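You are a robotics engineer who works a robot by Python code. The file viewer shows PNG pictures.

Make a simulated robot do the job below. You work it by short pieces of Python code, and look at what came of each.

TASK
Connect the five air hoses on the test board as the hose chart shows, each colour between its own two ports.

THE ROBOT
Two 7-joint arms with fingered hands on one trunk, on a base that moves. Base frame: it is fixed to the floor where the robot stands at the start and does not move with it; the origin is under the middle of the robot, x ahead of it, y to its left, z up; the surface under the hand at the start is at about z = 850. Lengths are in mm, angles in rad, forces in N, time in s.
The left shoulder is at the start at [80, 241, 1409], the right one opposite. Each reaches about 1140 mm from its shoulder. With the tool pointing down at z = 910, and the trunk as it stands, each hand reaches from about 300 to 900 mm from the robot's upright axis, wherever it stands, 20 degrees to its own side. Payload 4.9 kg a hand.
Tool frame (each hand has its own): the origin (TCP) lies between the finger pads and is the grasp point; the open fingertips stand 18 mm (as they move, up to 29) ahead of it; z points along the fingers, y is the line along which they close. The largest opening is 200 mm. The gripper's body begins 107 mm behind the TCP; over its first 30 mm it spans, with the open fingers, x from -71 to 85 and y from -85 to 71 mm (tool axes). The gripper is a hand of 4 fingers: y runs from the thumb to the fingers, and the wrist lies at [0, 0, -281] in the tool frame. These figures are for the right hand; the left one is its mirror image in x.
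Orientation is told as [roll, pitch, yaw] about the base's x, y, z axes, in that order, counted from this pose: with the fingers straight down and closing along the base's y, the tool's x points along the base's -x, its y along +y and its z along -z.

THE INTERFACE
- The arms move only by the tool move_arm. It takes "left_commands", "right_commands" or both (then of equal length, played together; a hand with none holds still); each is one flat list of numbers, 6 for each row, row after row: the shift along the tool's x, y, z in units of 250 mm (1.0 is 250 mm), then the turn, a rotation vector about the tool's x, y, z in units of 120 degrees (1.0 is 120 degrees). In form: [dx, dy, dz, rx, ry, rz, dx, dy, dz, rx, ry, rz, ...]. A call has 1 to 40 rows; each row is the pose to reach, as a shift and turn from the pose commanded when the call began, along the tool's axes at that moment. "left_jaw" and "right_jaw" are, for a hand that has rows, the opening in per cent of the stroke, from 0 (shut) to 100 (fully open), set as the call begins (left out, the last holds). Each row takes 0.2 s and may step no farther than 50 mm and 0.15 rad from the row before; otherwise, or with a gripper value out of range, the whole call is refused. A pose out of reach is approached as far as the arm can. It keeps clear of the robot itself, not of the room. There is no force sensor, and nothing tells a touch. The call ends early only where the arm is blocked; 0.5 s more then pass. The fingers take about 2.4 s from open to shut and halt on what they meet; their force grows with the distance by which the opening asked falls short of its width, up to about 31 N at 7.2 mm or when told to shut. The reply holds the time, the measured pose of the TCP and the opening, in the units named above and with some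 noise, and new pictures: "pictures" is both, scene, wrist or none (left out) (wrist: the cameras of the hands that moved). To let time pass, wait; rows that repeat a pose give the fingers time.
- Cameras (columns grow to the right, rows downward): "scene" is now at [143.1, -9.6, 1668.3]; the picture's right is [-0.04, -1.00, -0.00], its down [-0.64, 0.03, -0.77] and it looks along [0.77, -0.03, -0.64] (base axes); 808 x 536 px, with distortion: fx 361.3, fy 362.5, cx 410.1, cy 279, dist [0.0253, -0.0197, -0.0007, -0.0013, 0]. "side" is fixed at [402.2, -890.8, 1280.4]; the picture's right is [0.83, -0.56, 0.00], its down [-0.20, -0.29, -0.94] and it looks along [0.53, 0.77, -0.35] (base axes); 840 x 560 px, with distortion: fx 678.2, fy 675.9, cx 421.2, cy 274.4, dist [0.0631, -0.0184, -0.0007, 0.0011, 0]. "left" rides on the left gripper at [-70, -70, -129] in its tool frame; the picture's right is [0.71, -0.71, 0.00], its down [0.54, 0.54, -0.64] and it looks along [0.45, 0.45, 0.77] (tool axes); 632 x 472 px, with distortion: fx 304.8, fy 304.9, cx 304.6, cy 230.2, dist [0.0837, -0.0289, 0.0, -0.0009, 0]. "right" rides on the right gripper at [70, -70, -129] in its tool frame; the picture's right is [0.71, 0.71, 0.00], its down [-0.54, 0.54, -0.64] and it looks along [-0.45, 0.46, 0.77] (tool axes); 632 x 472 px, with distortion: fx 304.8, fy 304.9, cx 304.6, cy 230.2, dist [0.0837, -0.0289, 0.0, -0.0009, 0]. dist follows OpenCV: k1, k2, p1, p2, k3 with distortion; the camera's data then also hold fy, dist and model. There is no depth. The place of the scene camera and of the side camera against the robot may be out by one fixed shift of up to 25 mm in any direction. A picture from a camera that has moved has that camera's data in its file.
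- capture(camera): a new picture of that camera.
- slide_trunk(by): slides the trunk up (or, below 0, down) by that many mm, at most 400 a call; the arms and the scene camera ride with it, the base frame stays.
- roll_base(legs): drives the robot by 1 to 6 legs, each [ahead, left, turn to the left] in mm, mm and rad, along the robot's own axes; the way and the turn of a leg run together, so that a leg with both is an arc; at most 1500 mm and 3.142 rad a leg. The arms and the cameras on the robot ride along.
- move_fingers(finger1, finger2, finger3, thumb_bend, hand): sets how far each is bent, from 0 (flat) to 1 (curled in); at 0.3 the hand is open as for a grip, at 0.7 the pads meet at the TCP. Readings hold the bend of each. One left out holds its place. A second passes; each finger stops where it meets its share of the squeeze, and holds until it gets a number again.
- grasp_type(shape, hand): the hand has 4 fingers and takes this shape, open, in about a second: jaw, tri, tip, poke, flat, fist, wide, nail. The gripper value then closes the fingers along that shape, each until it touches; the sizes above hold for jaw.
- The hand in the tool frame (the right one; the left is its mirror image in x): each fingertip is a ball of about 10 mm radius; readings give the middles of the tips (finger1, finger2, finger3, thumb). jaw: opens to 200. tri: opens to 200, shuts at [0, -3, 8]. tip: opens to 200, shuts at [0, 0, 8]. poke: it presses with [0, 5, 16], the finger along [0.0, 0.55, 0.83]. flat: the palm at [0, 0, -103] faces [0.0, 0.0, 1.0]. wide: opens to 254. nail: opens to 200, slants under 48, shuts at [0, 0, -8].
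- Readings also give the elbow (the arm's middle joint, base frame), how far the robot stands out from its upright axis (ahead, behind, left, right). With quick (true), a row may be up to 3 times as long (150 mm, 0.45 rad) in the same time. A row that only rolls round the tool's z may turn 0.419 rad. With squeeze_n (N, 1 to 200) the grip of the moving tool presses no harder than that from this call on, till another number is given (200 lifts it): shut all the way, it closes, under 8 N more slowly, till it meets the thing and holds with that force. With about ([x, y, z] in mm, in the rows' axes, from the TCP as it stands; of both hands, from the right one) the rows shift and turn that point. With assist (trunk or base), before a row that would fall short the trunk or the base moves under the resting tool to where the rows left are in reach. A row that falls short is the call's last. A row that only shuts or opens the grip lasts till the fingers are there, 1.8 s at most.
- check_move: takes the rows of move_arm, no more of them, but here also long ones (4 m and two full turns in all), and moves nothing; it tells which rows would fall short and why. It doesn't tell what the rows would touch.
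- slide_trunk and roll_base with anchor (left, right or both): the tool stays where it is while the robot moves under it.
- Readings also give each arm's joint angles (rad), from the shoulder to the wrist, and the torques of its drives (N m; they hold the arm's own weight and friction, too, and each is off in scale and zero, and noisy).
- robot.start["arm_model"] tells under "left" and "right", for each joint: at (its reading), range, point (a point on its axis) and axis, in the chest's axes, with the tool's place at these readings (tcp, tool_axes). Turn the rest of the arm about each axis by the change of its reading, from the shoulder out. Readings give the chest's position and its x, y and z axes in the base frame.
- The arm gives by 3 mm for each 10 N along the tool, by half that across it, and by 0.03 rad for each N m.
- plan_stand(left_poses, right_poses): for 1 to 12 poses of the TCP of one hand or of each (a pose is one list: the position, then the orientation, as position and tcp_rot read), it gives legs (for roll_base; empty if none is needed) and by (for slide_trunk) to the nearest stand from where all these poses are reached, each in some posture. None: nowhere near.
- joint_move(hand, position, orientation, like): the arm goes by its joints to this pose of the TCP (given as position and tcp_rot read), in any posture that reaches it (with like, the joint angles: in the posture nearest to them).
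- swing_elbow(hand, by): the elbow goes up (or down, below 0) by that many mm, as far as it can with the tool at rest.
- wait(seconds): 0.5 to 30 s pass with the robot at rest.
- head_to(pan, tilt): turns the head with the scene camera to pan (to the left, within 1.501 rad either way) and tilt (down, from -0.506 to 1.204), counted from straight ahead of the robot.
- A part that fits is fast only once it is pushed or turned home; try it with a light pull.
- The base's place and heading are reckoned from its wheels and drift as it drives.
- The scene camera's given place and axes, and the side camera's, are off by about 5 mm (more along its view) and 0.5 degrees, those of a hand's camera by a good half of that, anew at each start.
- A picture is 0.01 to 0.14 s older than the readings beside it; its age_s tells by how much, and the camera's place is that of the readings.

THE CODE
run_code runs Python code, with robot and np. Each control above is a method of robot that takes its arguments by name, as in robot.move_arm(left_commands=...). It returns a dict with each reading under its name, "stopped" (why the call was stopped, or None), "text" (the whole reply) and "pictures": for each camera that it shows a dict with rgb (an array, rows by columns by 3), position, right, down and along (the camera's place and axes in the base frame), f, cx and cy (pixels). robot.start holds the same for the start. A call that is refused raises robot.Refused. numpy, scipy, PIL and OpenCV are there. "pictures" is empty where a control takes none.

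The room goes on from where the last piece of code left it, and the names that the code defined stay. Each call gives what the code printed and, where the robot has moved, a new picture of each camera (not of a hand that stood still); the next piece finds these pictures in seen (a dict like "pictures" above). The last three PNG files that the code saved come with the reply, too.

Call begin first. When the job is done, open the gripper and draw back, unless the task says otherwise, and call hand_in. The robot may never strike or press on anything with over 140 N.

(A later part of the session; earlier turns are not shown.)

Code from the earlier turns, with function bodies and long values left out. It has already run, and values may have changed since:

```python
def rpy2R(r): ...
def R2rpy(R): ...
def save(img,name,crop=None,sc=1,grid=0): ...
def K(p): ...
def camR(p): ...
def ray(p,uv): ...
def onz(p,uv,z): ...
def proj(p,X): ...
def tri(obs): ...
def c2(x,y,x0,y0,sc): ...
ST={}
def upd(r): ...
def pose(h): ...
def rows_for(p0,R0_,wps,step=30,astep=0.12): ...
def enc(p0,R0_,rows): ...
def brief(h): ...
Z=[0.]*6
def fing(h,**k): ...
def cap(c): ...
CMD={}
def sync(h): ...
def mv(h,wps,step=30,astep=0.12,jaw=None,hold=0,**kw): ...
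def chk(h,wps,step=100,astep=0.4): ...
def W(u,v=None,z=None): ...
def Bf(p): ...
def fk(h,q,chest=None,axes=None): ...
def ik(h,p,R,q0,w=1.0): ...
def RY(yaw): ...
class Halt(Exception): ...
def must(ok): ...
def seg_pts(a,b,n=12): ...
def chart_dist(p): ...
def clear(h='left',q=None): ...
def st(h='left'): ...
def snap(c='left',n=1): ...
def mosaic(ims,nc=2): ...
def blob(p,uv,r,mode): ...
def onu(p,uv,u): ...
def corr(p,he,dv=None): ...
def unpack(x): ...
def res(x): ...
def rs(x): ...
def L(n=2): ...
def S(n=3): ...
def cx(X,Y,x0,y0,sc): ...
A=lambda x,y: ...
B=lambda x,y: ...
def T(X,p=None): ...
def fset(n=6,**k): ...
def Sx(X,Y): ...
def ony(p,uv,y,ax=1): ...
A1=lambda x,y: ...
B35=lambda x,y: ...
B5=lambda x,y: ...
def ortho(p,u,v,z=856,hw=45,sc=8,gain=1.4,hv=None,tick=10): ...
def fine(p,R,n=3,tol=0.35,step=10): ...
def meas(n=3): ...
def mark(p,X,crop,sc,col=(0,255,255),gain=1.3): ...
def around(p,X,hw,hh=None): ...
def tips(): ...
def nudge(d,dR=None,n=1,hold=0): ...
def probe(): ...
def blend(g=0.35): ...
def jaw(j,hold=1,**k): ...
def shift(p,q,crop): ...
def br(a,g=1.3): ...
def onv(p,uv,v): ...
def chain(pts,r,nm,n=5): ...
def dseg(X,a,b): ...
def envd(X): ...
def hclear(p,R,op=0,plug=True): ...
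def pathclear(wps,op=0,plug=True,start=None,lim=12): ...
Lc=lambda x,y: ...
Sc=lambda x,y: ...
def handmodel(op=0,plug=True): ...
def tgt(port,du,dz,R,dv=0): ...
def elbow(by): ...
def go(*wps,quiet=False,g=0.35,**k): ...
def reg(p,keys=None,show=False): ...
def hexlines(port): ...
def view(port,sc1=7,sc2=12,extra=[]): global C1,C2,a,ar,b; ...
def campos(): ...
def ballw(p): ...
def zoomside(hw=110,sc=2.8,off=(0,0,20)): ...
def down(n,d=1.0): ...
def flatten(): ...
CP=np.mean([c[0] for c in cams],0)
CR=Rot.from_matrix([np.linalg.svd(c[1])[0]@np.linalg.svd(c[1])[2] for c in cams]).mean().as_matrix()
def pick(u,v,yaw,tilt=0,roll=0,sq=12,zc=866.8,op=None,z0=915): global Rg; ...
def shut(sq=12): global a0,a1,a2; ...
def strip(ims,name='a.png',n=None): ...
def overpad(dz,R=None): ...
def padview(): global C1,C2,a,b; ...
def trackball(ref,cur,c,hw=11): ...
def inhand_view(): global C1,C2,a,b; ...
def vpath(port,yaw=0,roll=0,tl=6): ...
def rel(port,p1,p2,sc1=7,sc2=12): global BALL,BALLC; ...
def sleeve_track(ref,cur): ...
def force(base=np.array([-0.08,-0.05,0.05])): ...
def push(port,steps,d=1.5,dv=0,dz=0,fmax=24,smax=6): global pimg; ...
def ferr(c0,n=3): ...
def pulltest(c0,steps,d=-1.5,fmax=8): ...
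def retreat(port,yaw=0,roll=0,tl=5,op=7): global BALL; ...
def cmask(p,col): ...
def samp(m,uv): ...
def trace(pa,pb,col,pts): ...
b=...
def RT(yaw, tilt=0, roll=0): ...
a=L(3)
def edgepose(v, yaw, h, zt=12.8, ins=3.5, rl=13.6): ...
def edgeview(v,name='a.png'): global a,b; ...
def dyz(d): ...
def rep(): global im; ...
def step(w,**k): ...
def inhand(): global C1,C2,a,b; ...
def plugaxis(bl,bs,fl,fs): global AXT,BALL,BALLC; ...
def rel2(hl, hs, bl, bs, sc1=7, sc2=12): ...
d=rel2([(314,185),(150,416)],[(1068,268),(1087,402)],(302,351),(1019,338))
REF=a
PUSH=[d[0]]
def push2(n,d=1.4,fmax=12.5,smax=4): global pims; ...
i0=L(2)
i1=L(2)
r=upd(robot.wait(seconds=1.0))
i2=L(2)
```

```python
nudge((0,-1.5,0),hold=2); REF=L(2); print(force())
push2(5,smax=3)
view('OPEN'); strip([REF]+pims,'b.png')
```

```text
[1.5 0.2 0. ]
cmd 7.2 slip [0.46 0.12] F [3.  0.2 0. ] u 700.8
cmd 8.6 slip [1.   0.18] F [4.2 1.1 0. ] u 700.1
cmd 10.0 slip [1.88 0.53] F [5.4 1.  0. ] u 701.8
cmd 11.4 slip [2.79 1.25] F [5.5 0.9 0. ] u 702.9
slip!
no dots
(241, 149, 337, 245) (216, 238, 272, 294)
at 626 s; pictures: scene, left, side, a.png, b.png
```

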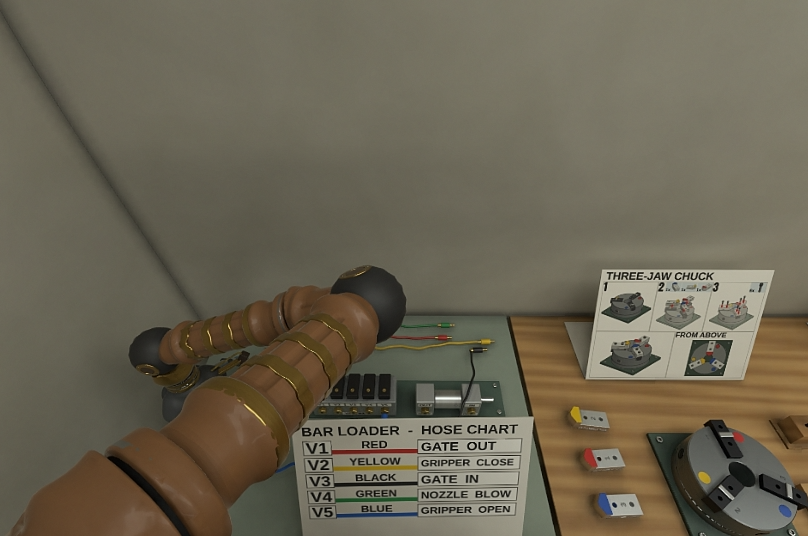

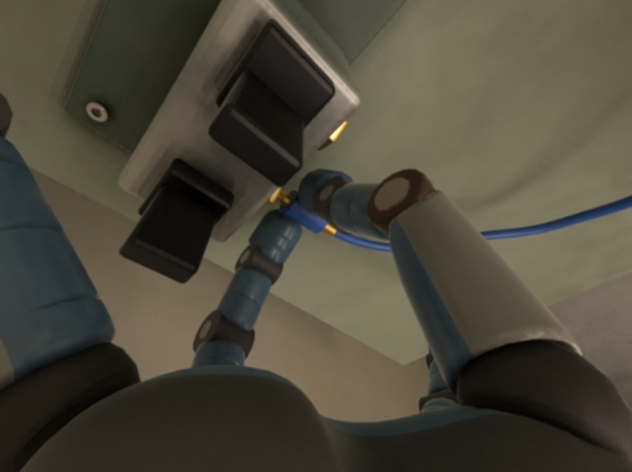

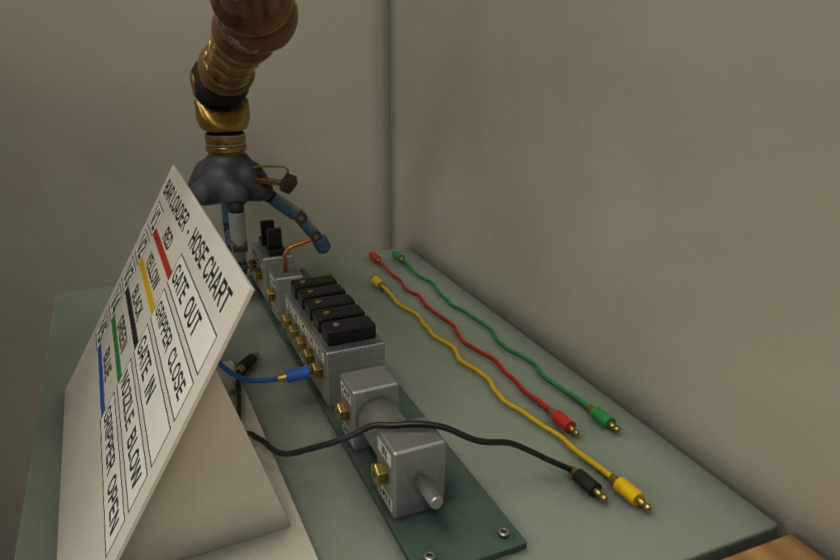

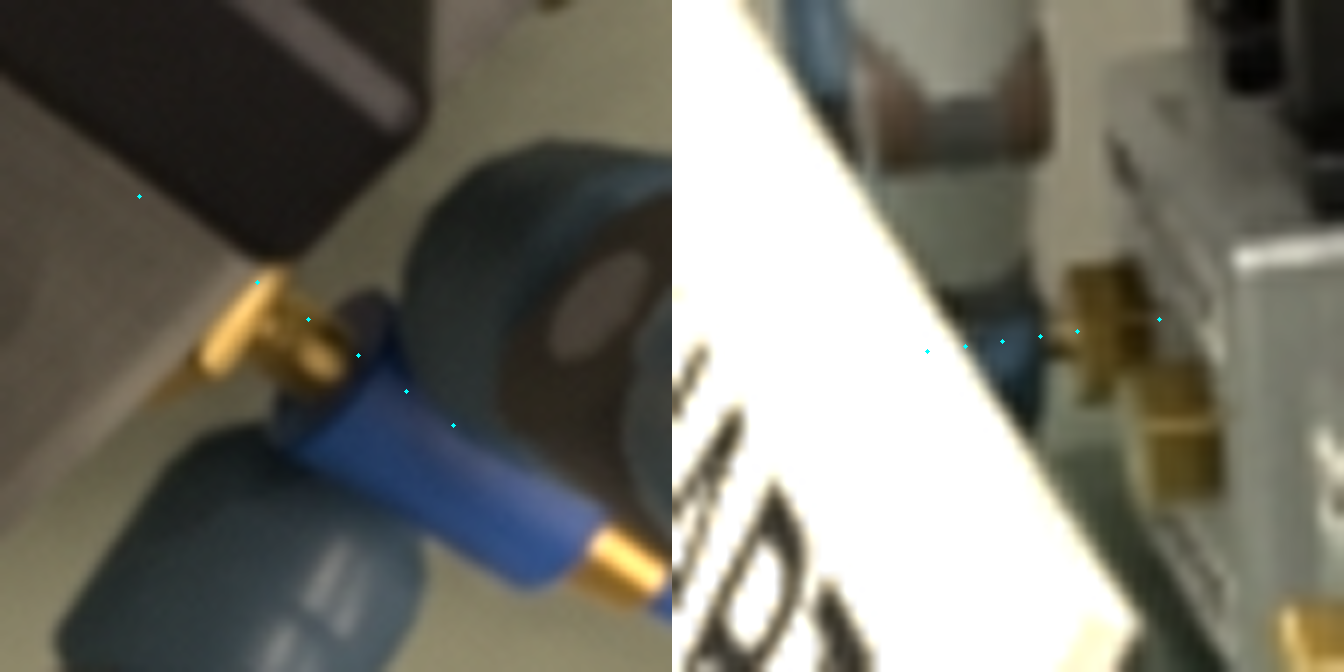

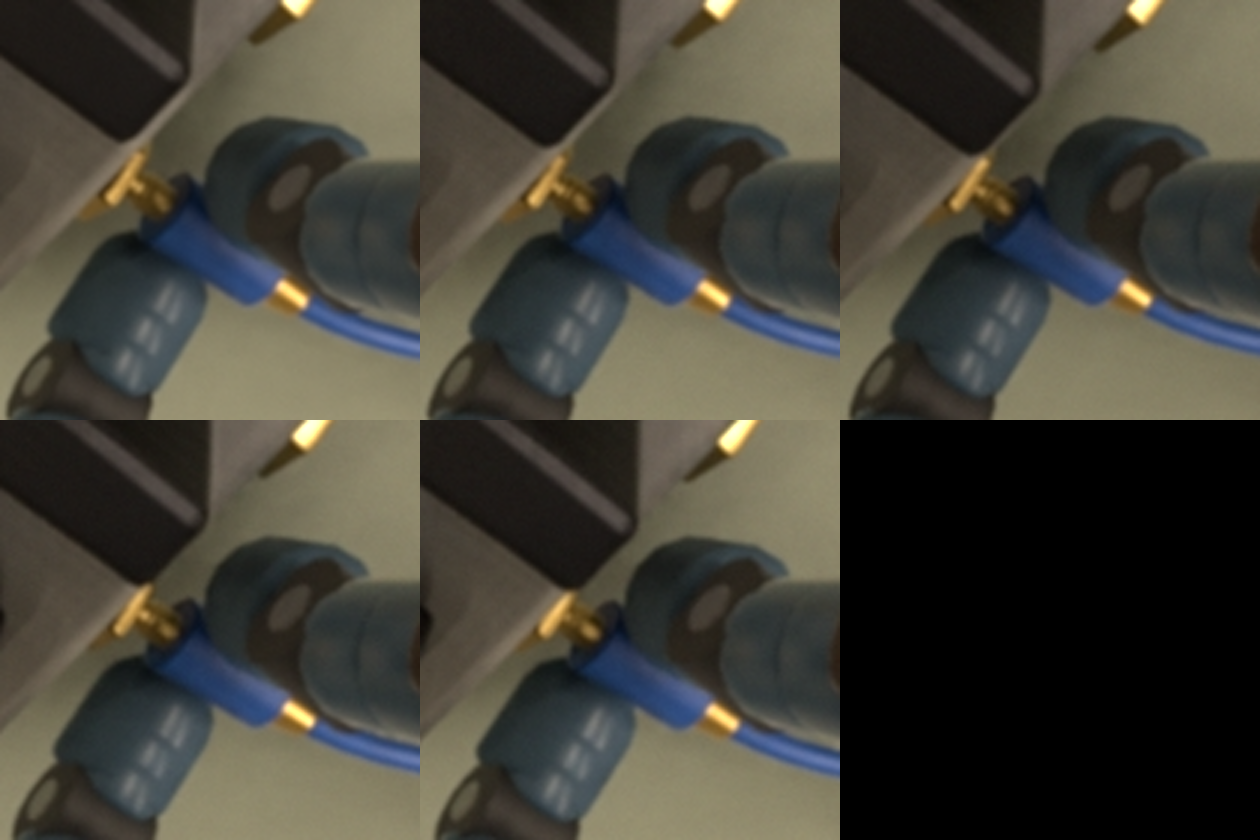

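```python
nudge((-2,0,0),hold=2); PUSH[0]-=2; i0=L(2); print(force())
jaw(0,2,squeeze_n=20); i1=L(1); jaw0=upd(robot.move_arm(left_commands=Z*5)); i2=L(2); print(force(),ST['left_fingertips'],ST['left_bend'])
view('OPEN'); strip([i0,i1,i2],'b.png')
```

```text
[ 4.1 -0.1  0. ]
w 8.9 [0.14, 0.67, 0.14, 0.69] [[-134.0, -1.0, -5.0], [3.9, 17.1, 8.0], [133.4, -0.1, -5.1], [0.0, -9.7, 7.3]]
[2.5 0.3 0. ] [[-115.1, -0.1, 6.7], [3.9, 17.1, 8.0], [116.7, -0.6, 4.7], [0.0, -9.7, 7.3]] [0.26, 0.67, 0.26, 0.69]
no dots
(240, 151, 336, 247) (216, 238, 272, 294)
at 629 s; pictures: scene, left, side, a.png, b.png
```

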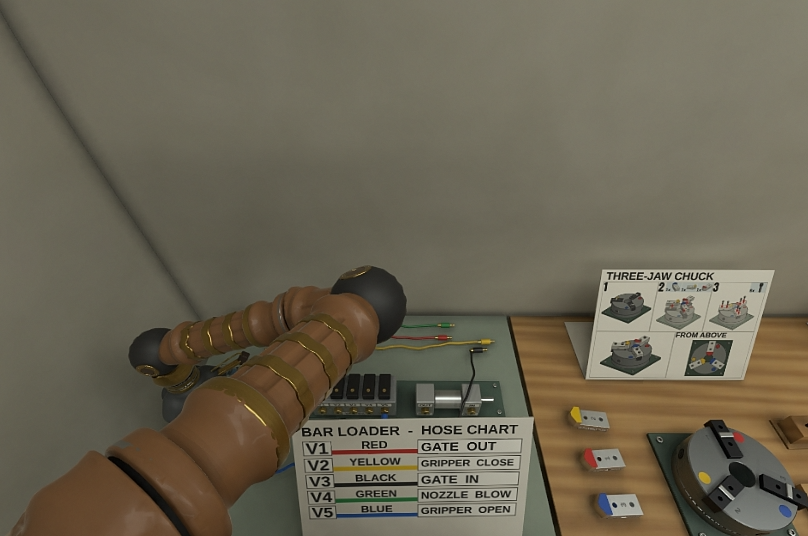

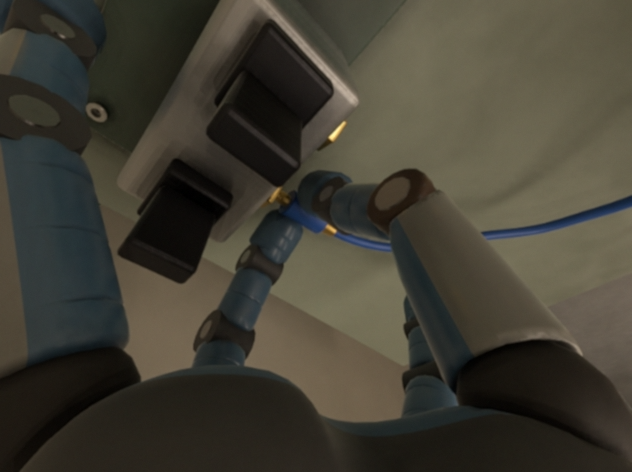

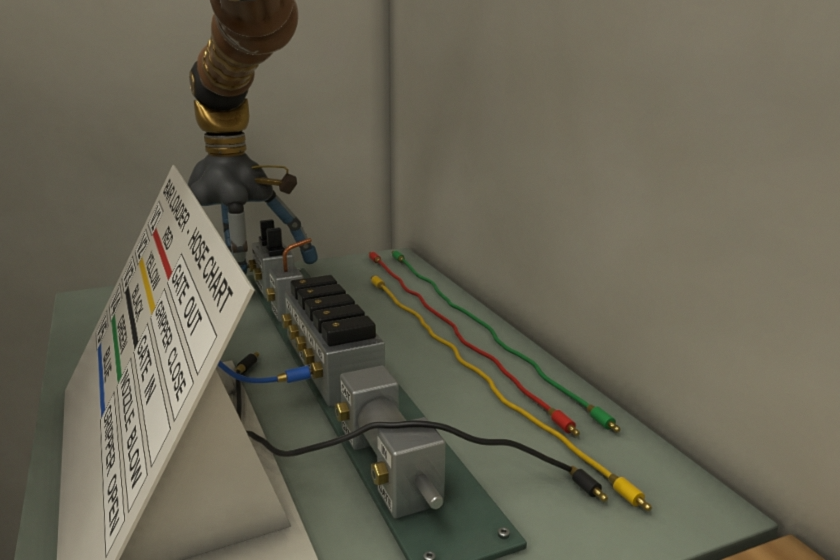

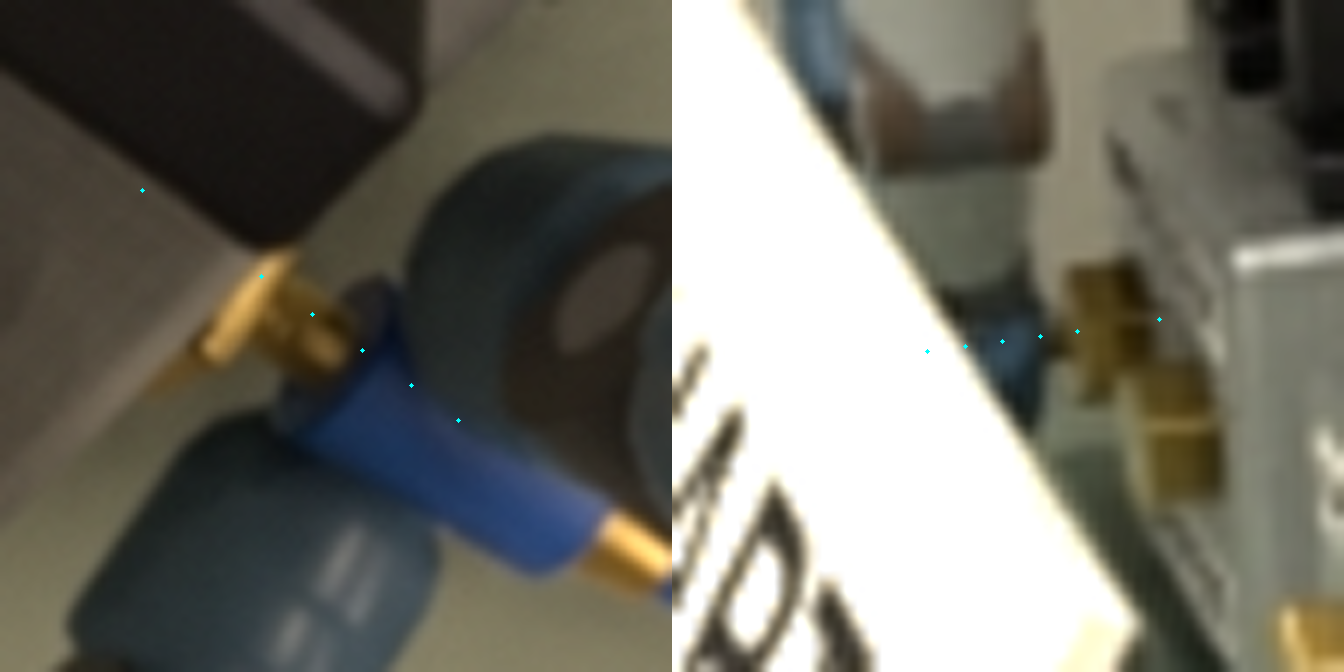

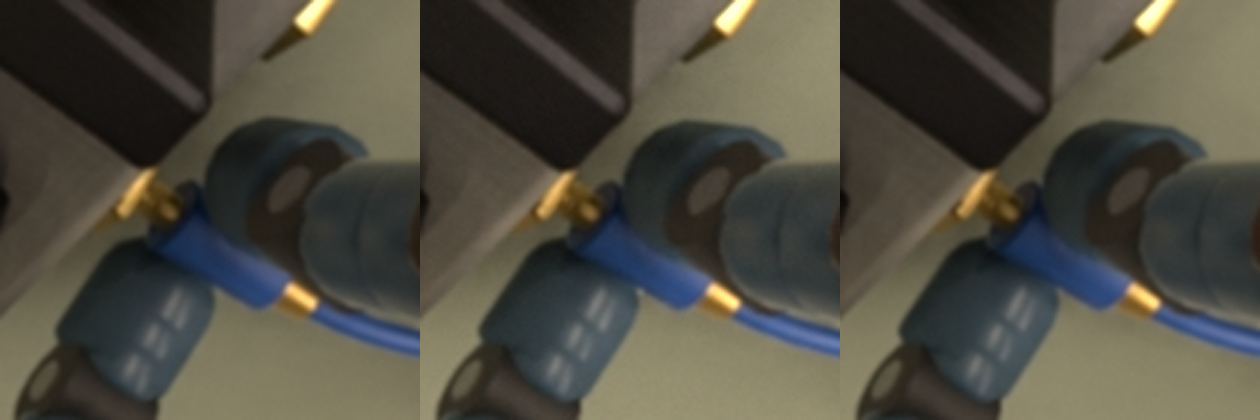

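```python
nudge((0,-0.3,1.0),hold=2); REF=L(2); print(force())
push2(6,smax=3.5,fmax=12)
view('OPEN'); strip([REF]+pims,'b.png',4); print(ST['left_fingertips'])
```

```text
[3.5 0.6 0. ]
cmd 10.8 slip [0.46 0.17] F [4.3 1.2 0. ] u 703.5
cmd 12.2 slip [1.47 1.17] F [3.3 0.7 0. ] u 705.5
cmd 13.6 slip [1.57 1.49] F [5.4 0.6 0. ] u 706.0
cmd 15.0 slip [1.84 1.67] F [5.8 0.9 0. ] u 706.0
cmd 16.4 slip [2.27 1.87] F [8.1 1.4 0. ] u 706.8
cmd 17.8 slip [1.89 1.52] F [9.5 1.2 0. ] u 707.2
no dots
(247, 154, 343, 250) (216, 238, 272, 294)
[[-115.1, -0.1, 6.7], [3.9, 17.1, 8.0], [116.7, -0.6, 4.7], [0.0, -9.7, 7.3]]
at 633 s; pictures: scene, left, side, a.png, b.png
```

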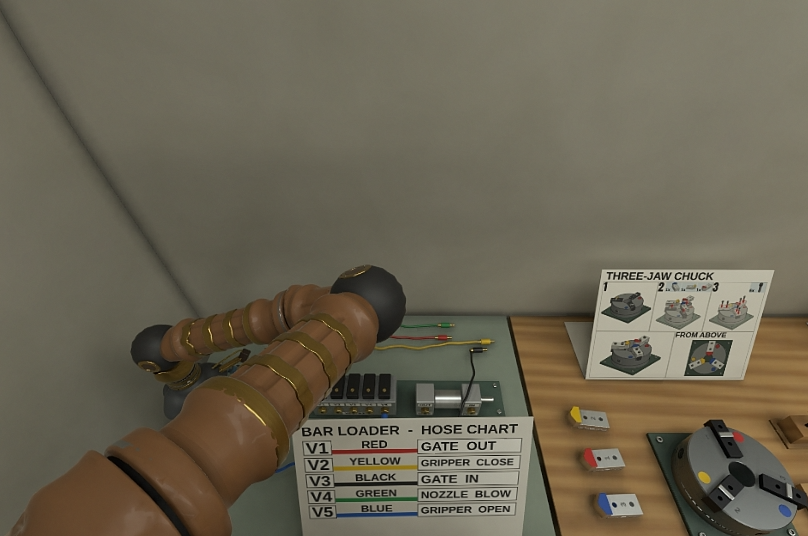

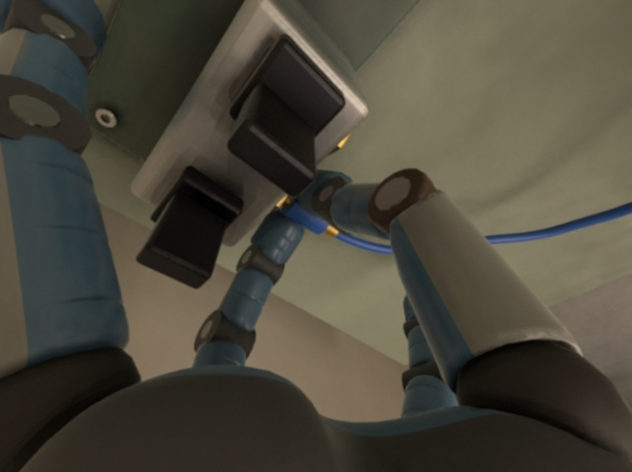

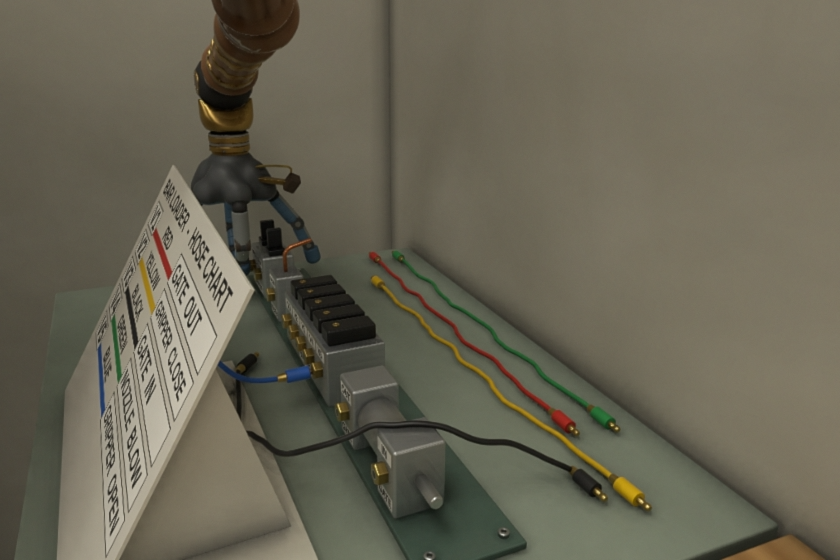

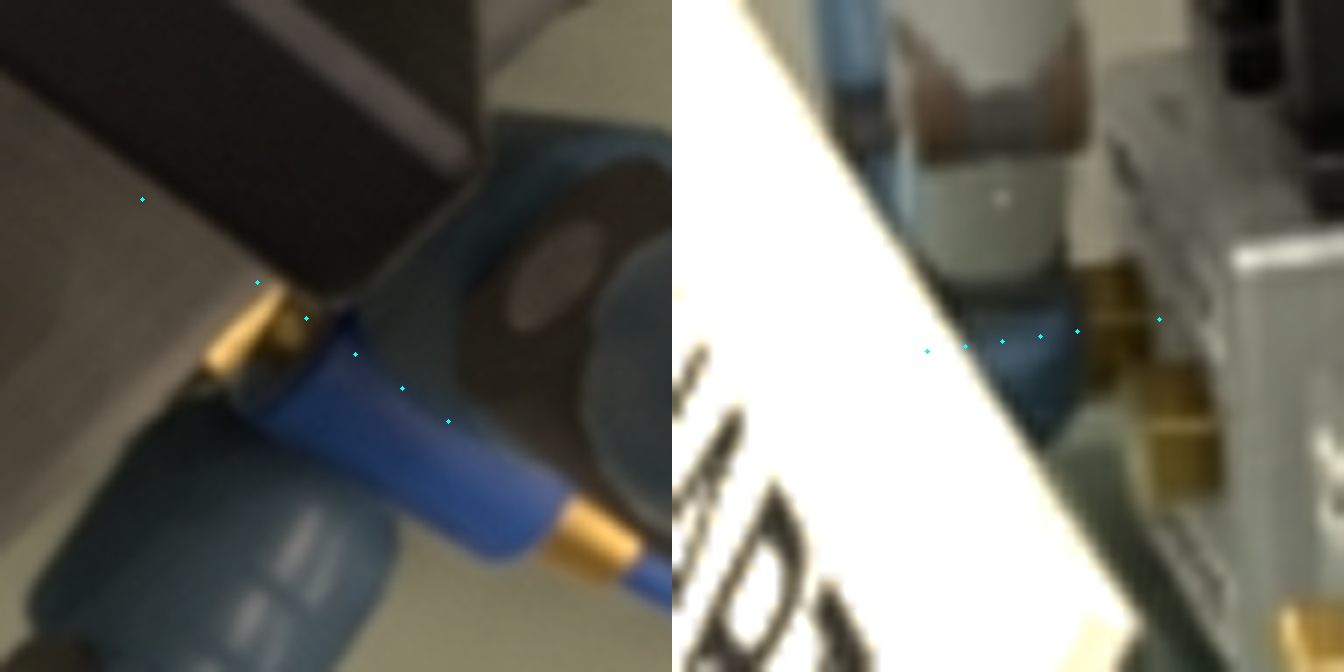

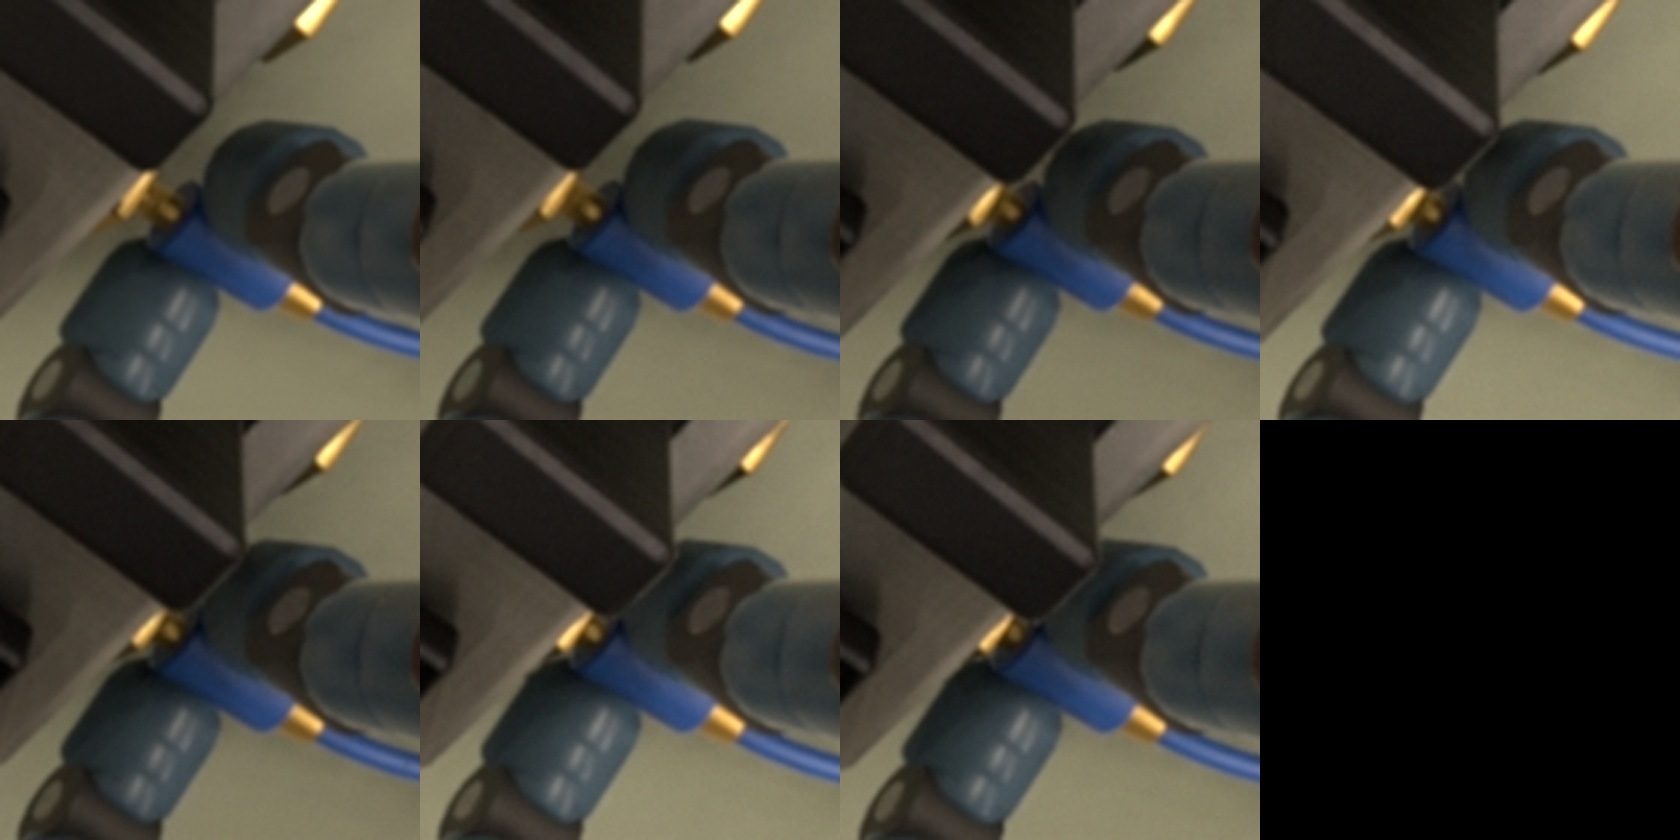

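```python
push2(2,smax=5,fmax=11.5); i0=pims[-1]
def pull2(n,d=-1.5,fmax=6.5):
    global pims
    pims=[]
    for i in range(n):
        nudge((d,0,0),hold=1); im=L(1); pims.append(im); PUSH[0]+=d; sl=sleeve_track(REF,im); f=force()
        print('cmd %.1f'%PUSH[0],'slip',sl,'F',f,'u %.1f'%Bf(pose('left')[0])[0])
        if -f[0]>fmax: break
pull2(11)
view('OPEN'); strip([i0]+pims[1::2]+[pims[-1]],'b.png',4)
```

```text
cmd 19.2 slip [2.19 1.52] F [10.8  2.5 -0. ] u 707.7
cmd 20.6 slip [1.93 1.51] F [12.2  2.5 -0. ] u 708.1
force
cmd 19.1 slip [2.04 1.58] F [10.9  1.1  0. ] u 708.0
cmd 17.6 slip [1.98 1.6 ] F [9.6 0.8 0. ] u 707.7
cmd 16.1 slip [1.66 1.45] F [7.4 1.  0. ] u 707.4
cmd 14.6 slip [1.3  1.33] F [5.7 0.9 0. ] u 707.2
cmd 13.1 slip [2.73 2.48] F [1.4 0.4 0. ] u 706.2
cmd 11.6 slip [1.68 1.96] F [-2.1 -0.6 -0. ] u 705.7
cmd 10.1 slip [1.54 2.03] F [-4.  -0.7 -0. ] u 705.9
cmd 8.6 slip [0.75 1.3 ] F [-4.7 -1.3 -0. ] u 705.7
cmd 7.1 slip [0.24 0.85] F [-6.6 -0.8 -0.1] u 704.3
no dots
(245, 152, 341, 248) (216, 238, 272, 294)
at 642 s; pictures: scene, side, a.png, b.png
```

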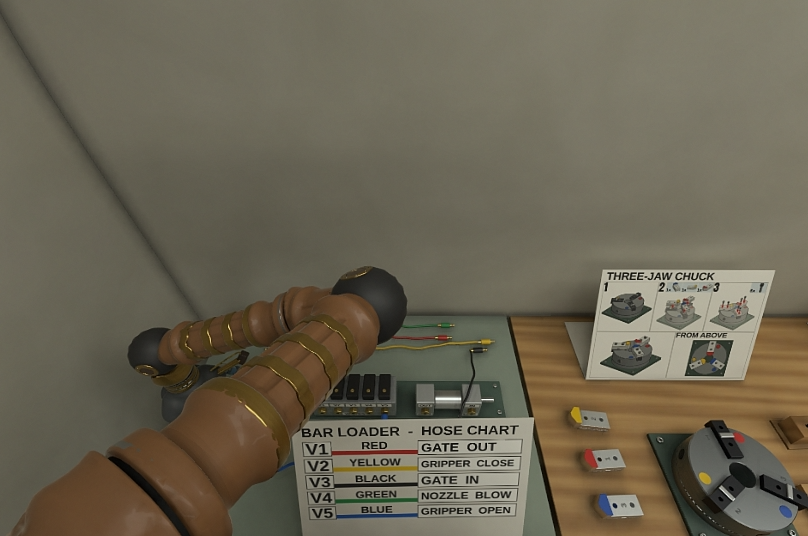

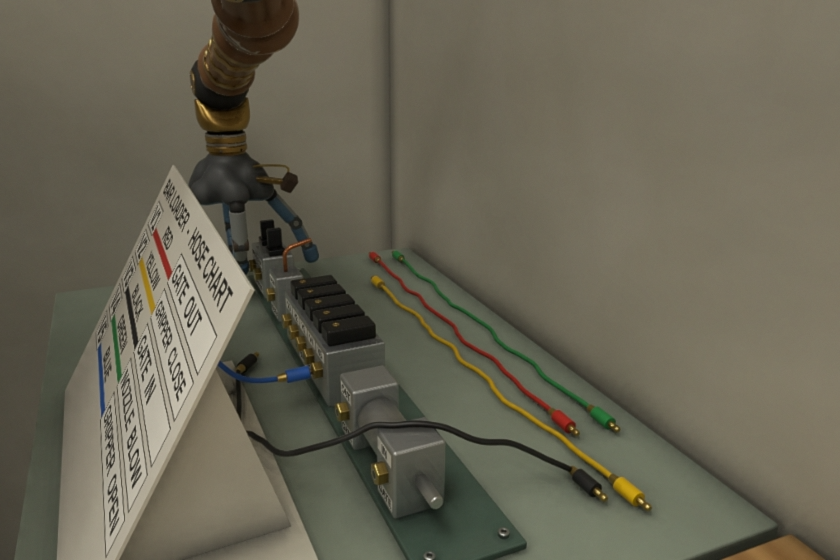

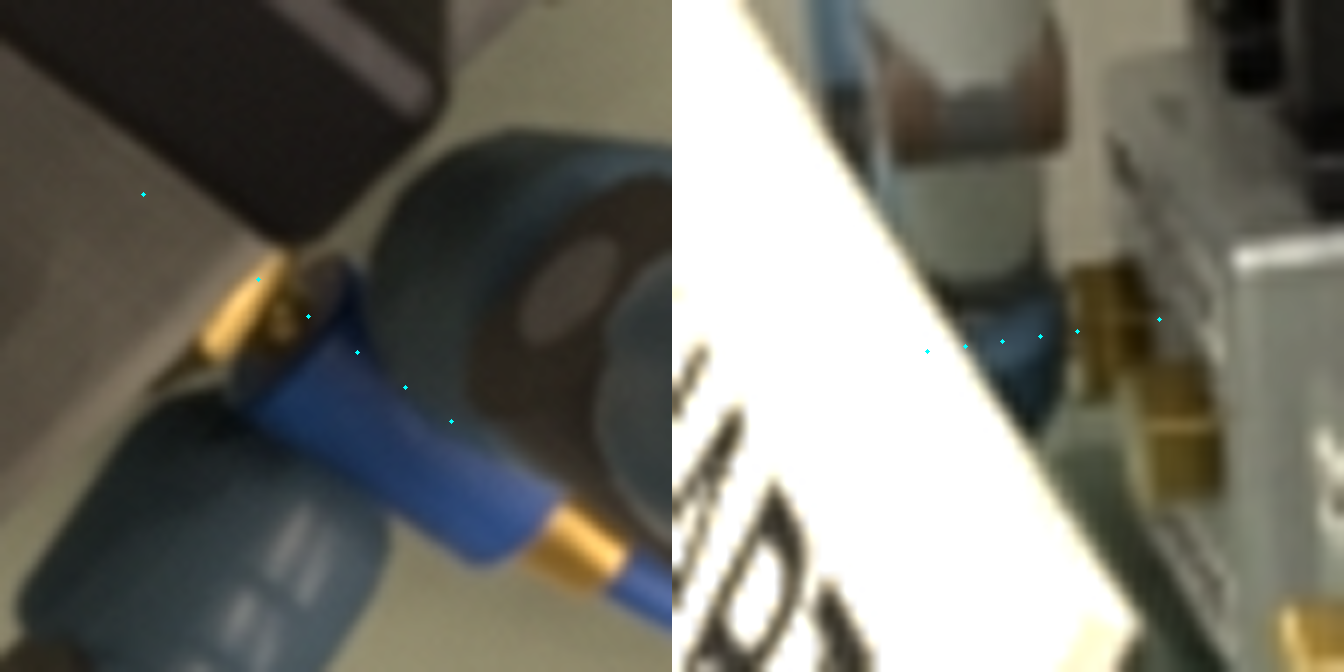

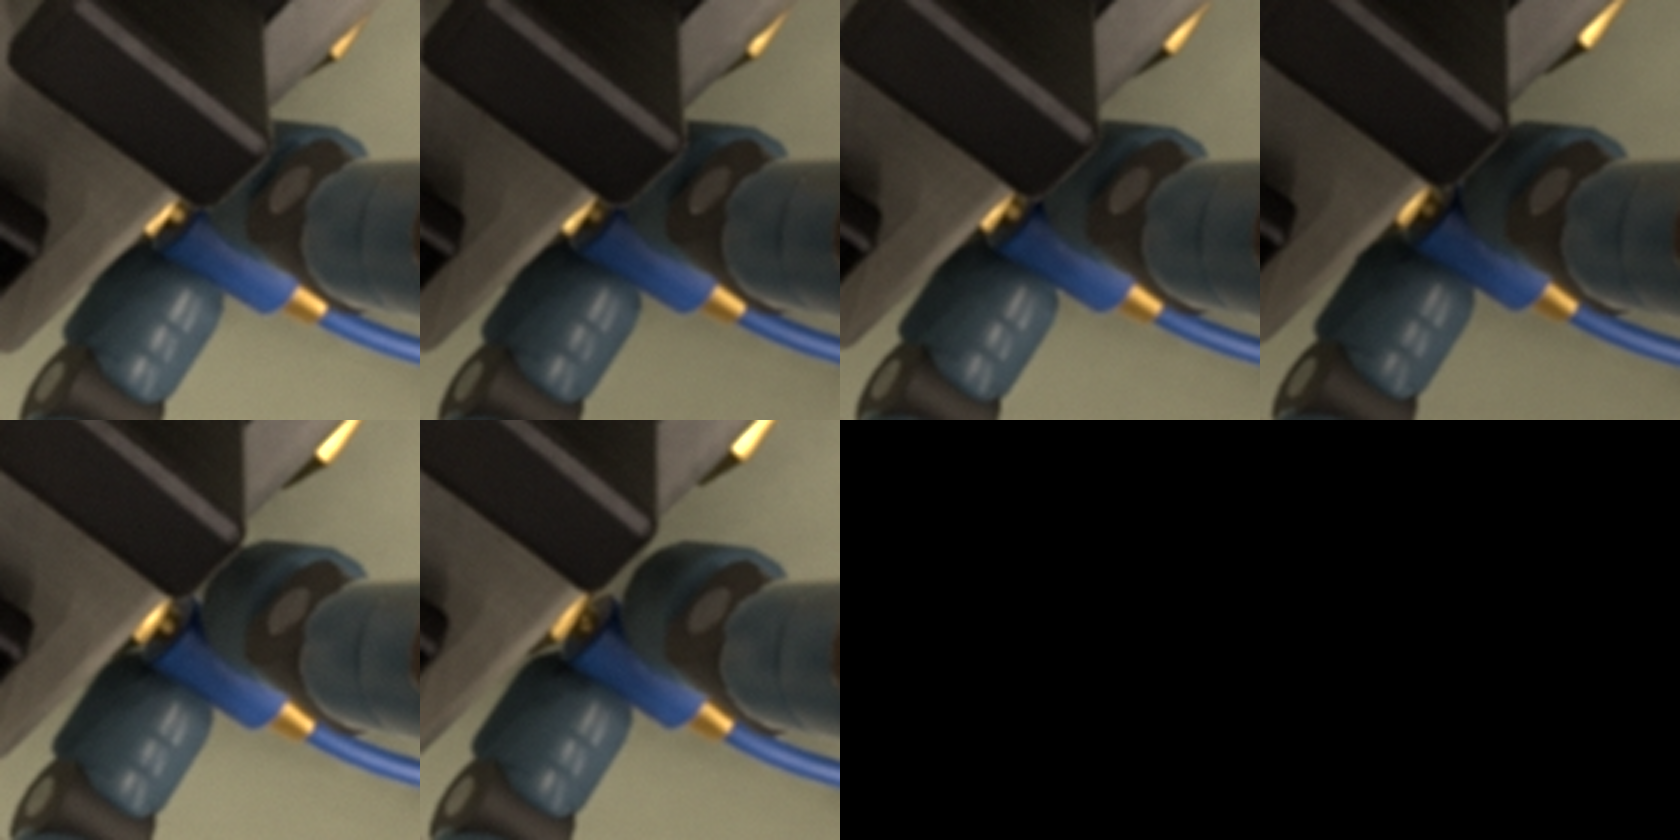

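```python
nudge((5.5,0,0),n=2,hold=2); print(force())
jaw(11,7); blend(0.7)
p0=Bf(CMD['left'][0]); R=RT(-2,0,0)
pth=[(p0+[-2,0,20],R),(p0+[-4,0,60],R),(p0+[-4,0,130],R)]; print(pathclear(pth,op=8,plug=False))
go(*pth,step=12); i0=L(2)
go(((700,150,1150),RT(0,0,0)),step=25); i1=L(2)
go(((760,-40,1200),RT(0,8,0)),step=25); i2=L(2)
save(mosaic([br(x['rgb'],1.4) for x in (i0,i1)],2),'a.png'); save(br(i2['rgb'],1.5),'b.png',sc=1.8)
```

```text
[1.7 0.1 0. ]
w 21.5 [0.0, 0.65, 0.0, 0.66] [[-144.4, 0.5, -11.5], [0.0, 20.8, 8.7], [145.7, 0.0, -13.2], [-0.2, -21.0, 8.3]]
[704.8 273.1 924.6] {'pinch-grip': 11.9}
[702.8 273.1 964.6] {}
[ 702.8  273.1 1034.6] {}
11.924082008401452
uvz [ 701.8  271.7 1034. ] rpy [-0.1 -0.3 -2. ] q [-0.55  1.42  1.92  2.12 -1.25 -1.36 -0.1 ] elb [ 685. -125. 1416.] {'fore': 210, 'upper': 240, 'wrist': 224, 'palm': 185, 'cam': 204} t 648.8
uvz [ 700.5  151.1 1150.8] rpy [ 0.2 -0.1  0.3] q [-0.86  1.61  1.78  2.31 -1.46 -1.39  0.11] elb [ 609. -244. 1509.] {'fore': 286, 'upper': 326, 'wrist': 201, 'palm': 142, 'cam': 201} t 650.7
uvz [ 760.4  -40.2 1199.3] rpy [ 0.2 -7.7  0.2] q [-1.28  1.7   1.69  2.26 -1.48 -1.32  0.58] elb [ 456. -347. 1548.] {'fore': 323, 'upper': 393, 'wrist': 230, 'palm': 170, 'cam': 267} t 653.0
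at 653 s; pictures: scene, left, side, a.png, b.png
```

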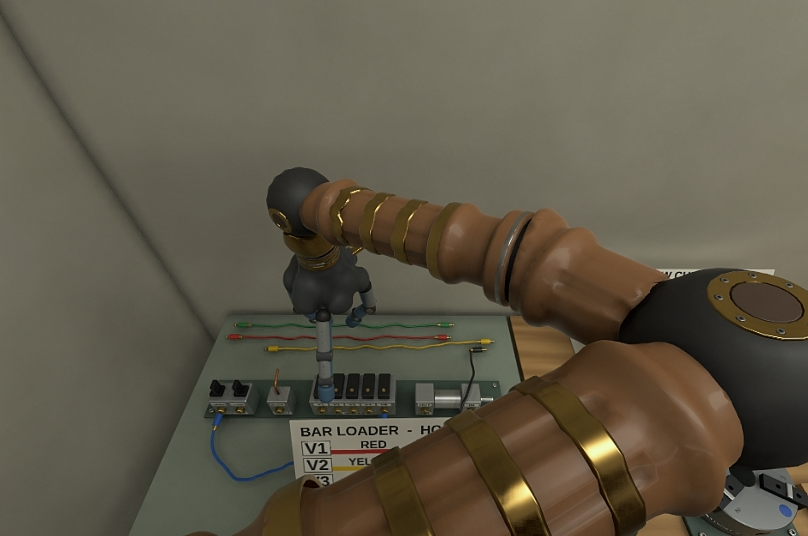

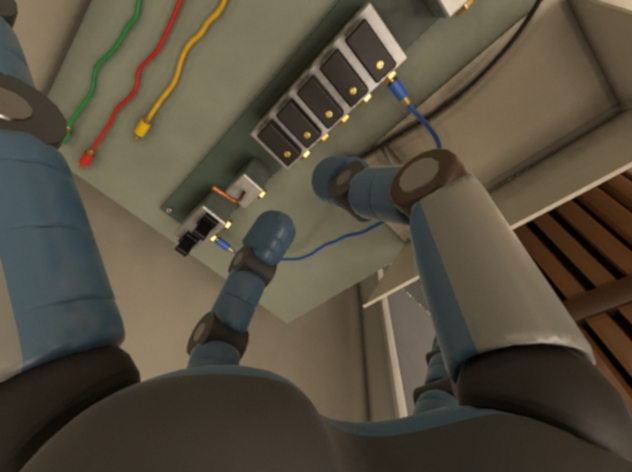

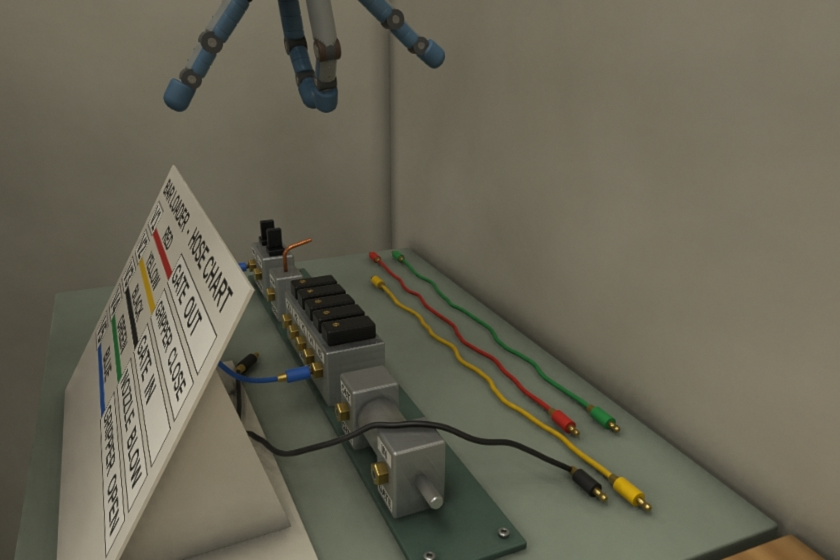

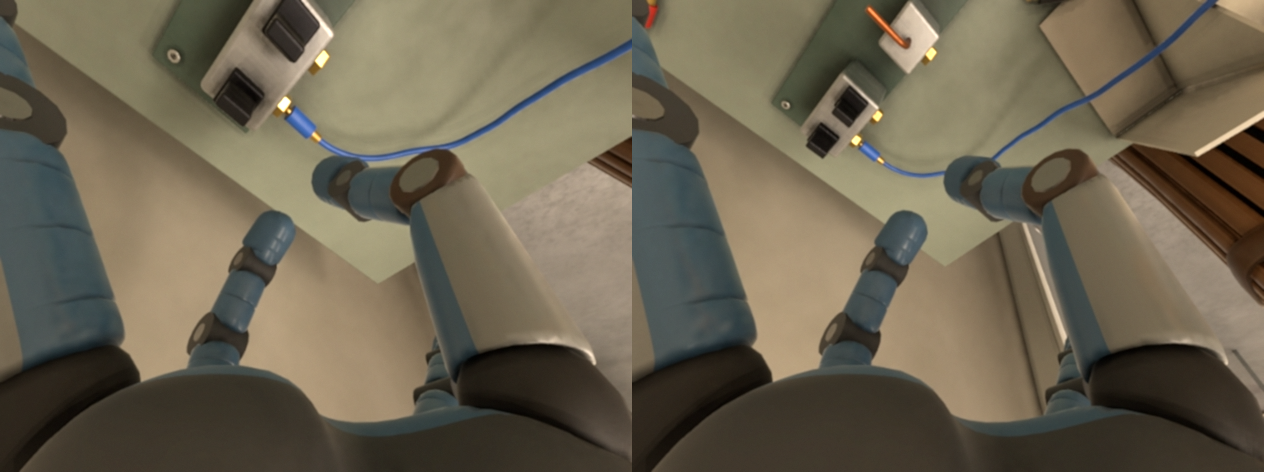

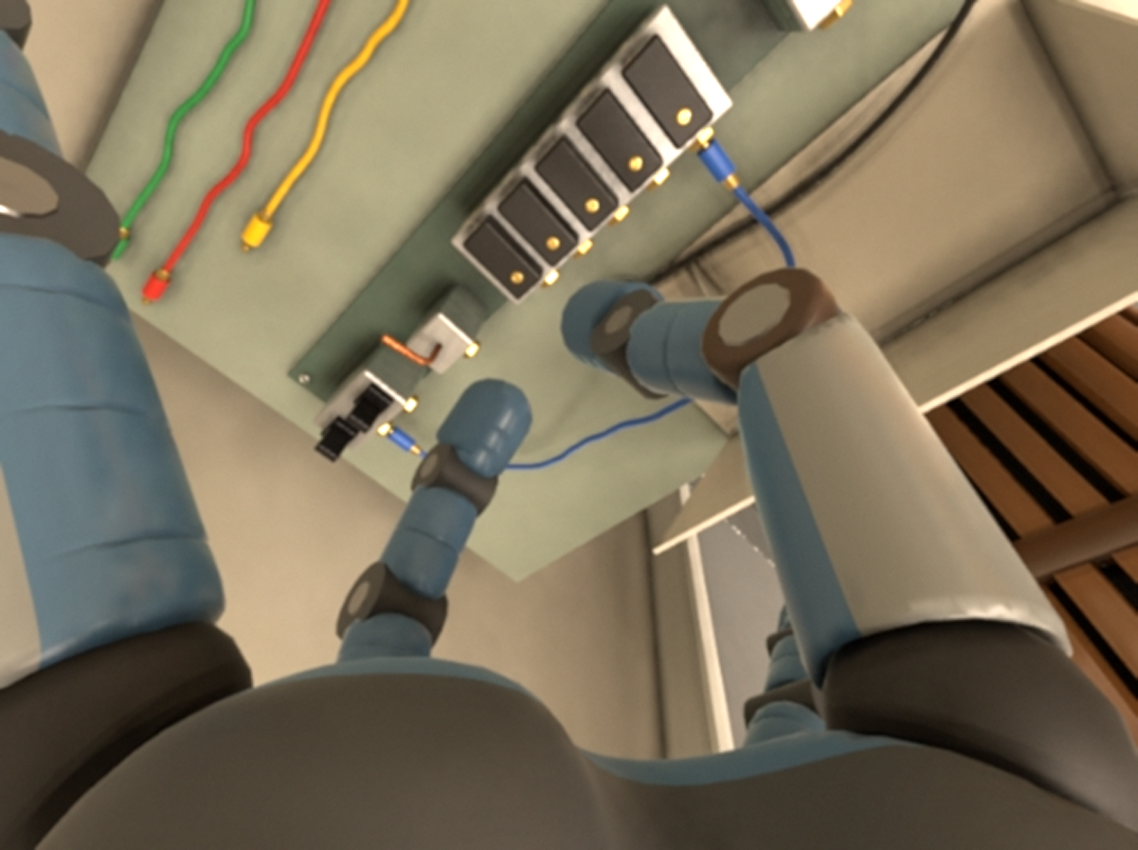

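```python
jaw(12,2)
w=[((900,-200,1150),RT(-50,0,0)),((985,-255,1010),RT(-90,0,0))]
chk('left',[(W(x[0]),x[1]) for x in w]+[(W(1005,-280,868),RT(-90,0,0))])
go(*w,step=30)
a=L(3); save(ortho(a,980,-300,857,hw=90,hv=130,sc=4.5),'a.png')
```

```text
w 23.0 [0.0, 0.65, 0.0, 0.65] [[-144.4, 0.5, -11.5], [0.0, 22.1, 9.1], [145.7, 0.0, -13.2], [0.0, -21.8, 8.2]]
left hand would fall short: row 7 (row 7: the arm is stretched; short by 6.0 mm and 0.0 rad; the last pose is in reach with the trunk moved by -50.0 mm; with assist the robot looks for a place from which the rows are in reach)
left fingertips at the last pose, as now bent (base frame): [[918.0, -591.0, 881.0], [964.0, -453.0, 860.0], [967.0, -307.0, 882.0], [921.0, -446.0, 861.0]]
uvz [ 983.4 -253.6 1010.9] rpy [  0.6  -0.2 -89.8] q [-0.93  1.4   1.81  1.04 -1.54 -1.27 -0.13] elb [ 583. -258. 1414.] {'fore': 222, 'upper': 231, 'wrist': 327, 'palm': 293, 'cam': 270} t 657.4
at 657 s; pictures: scene, left, side, a.png
```

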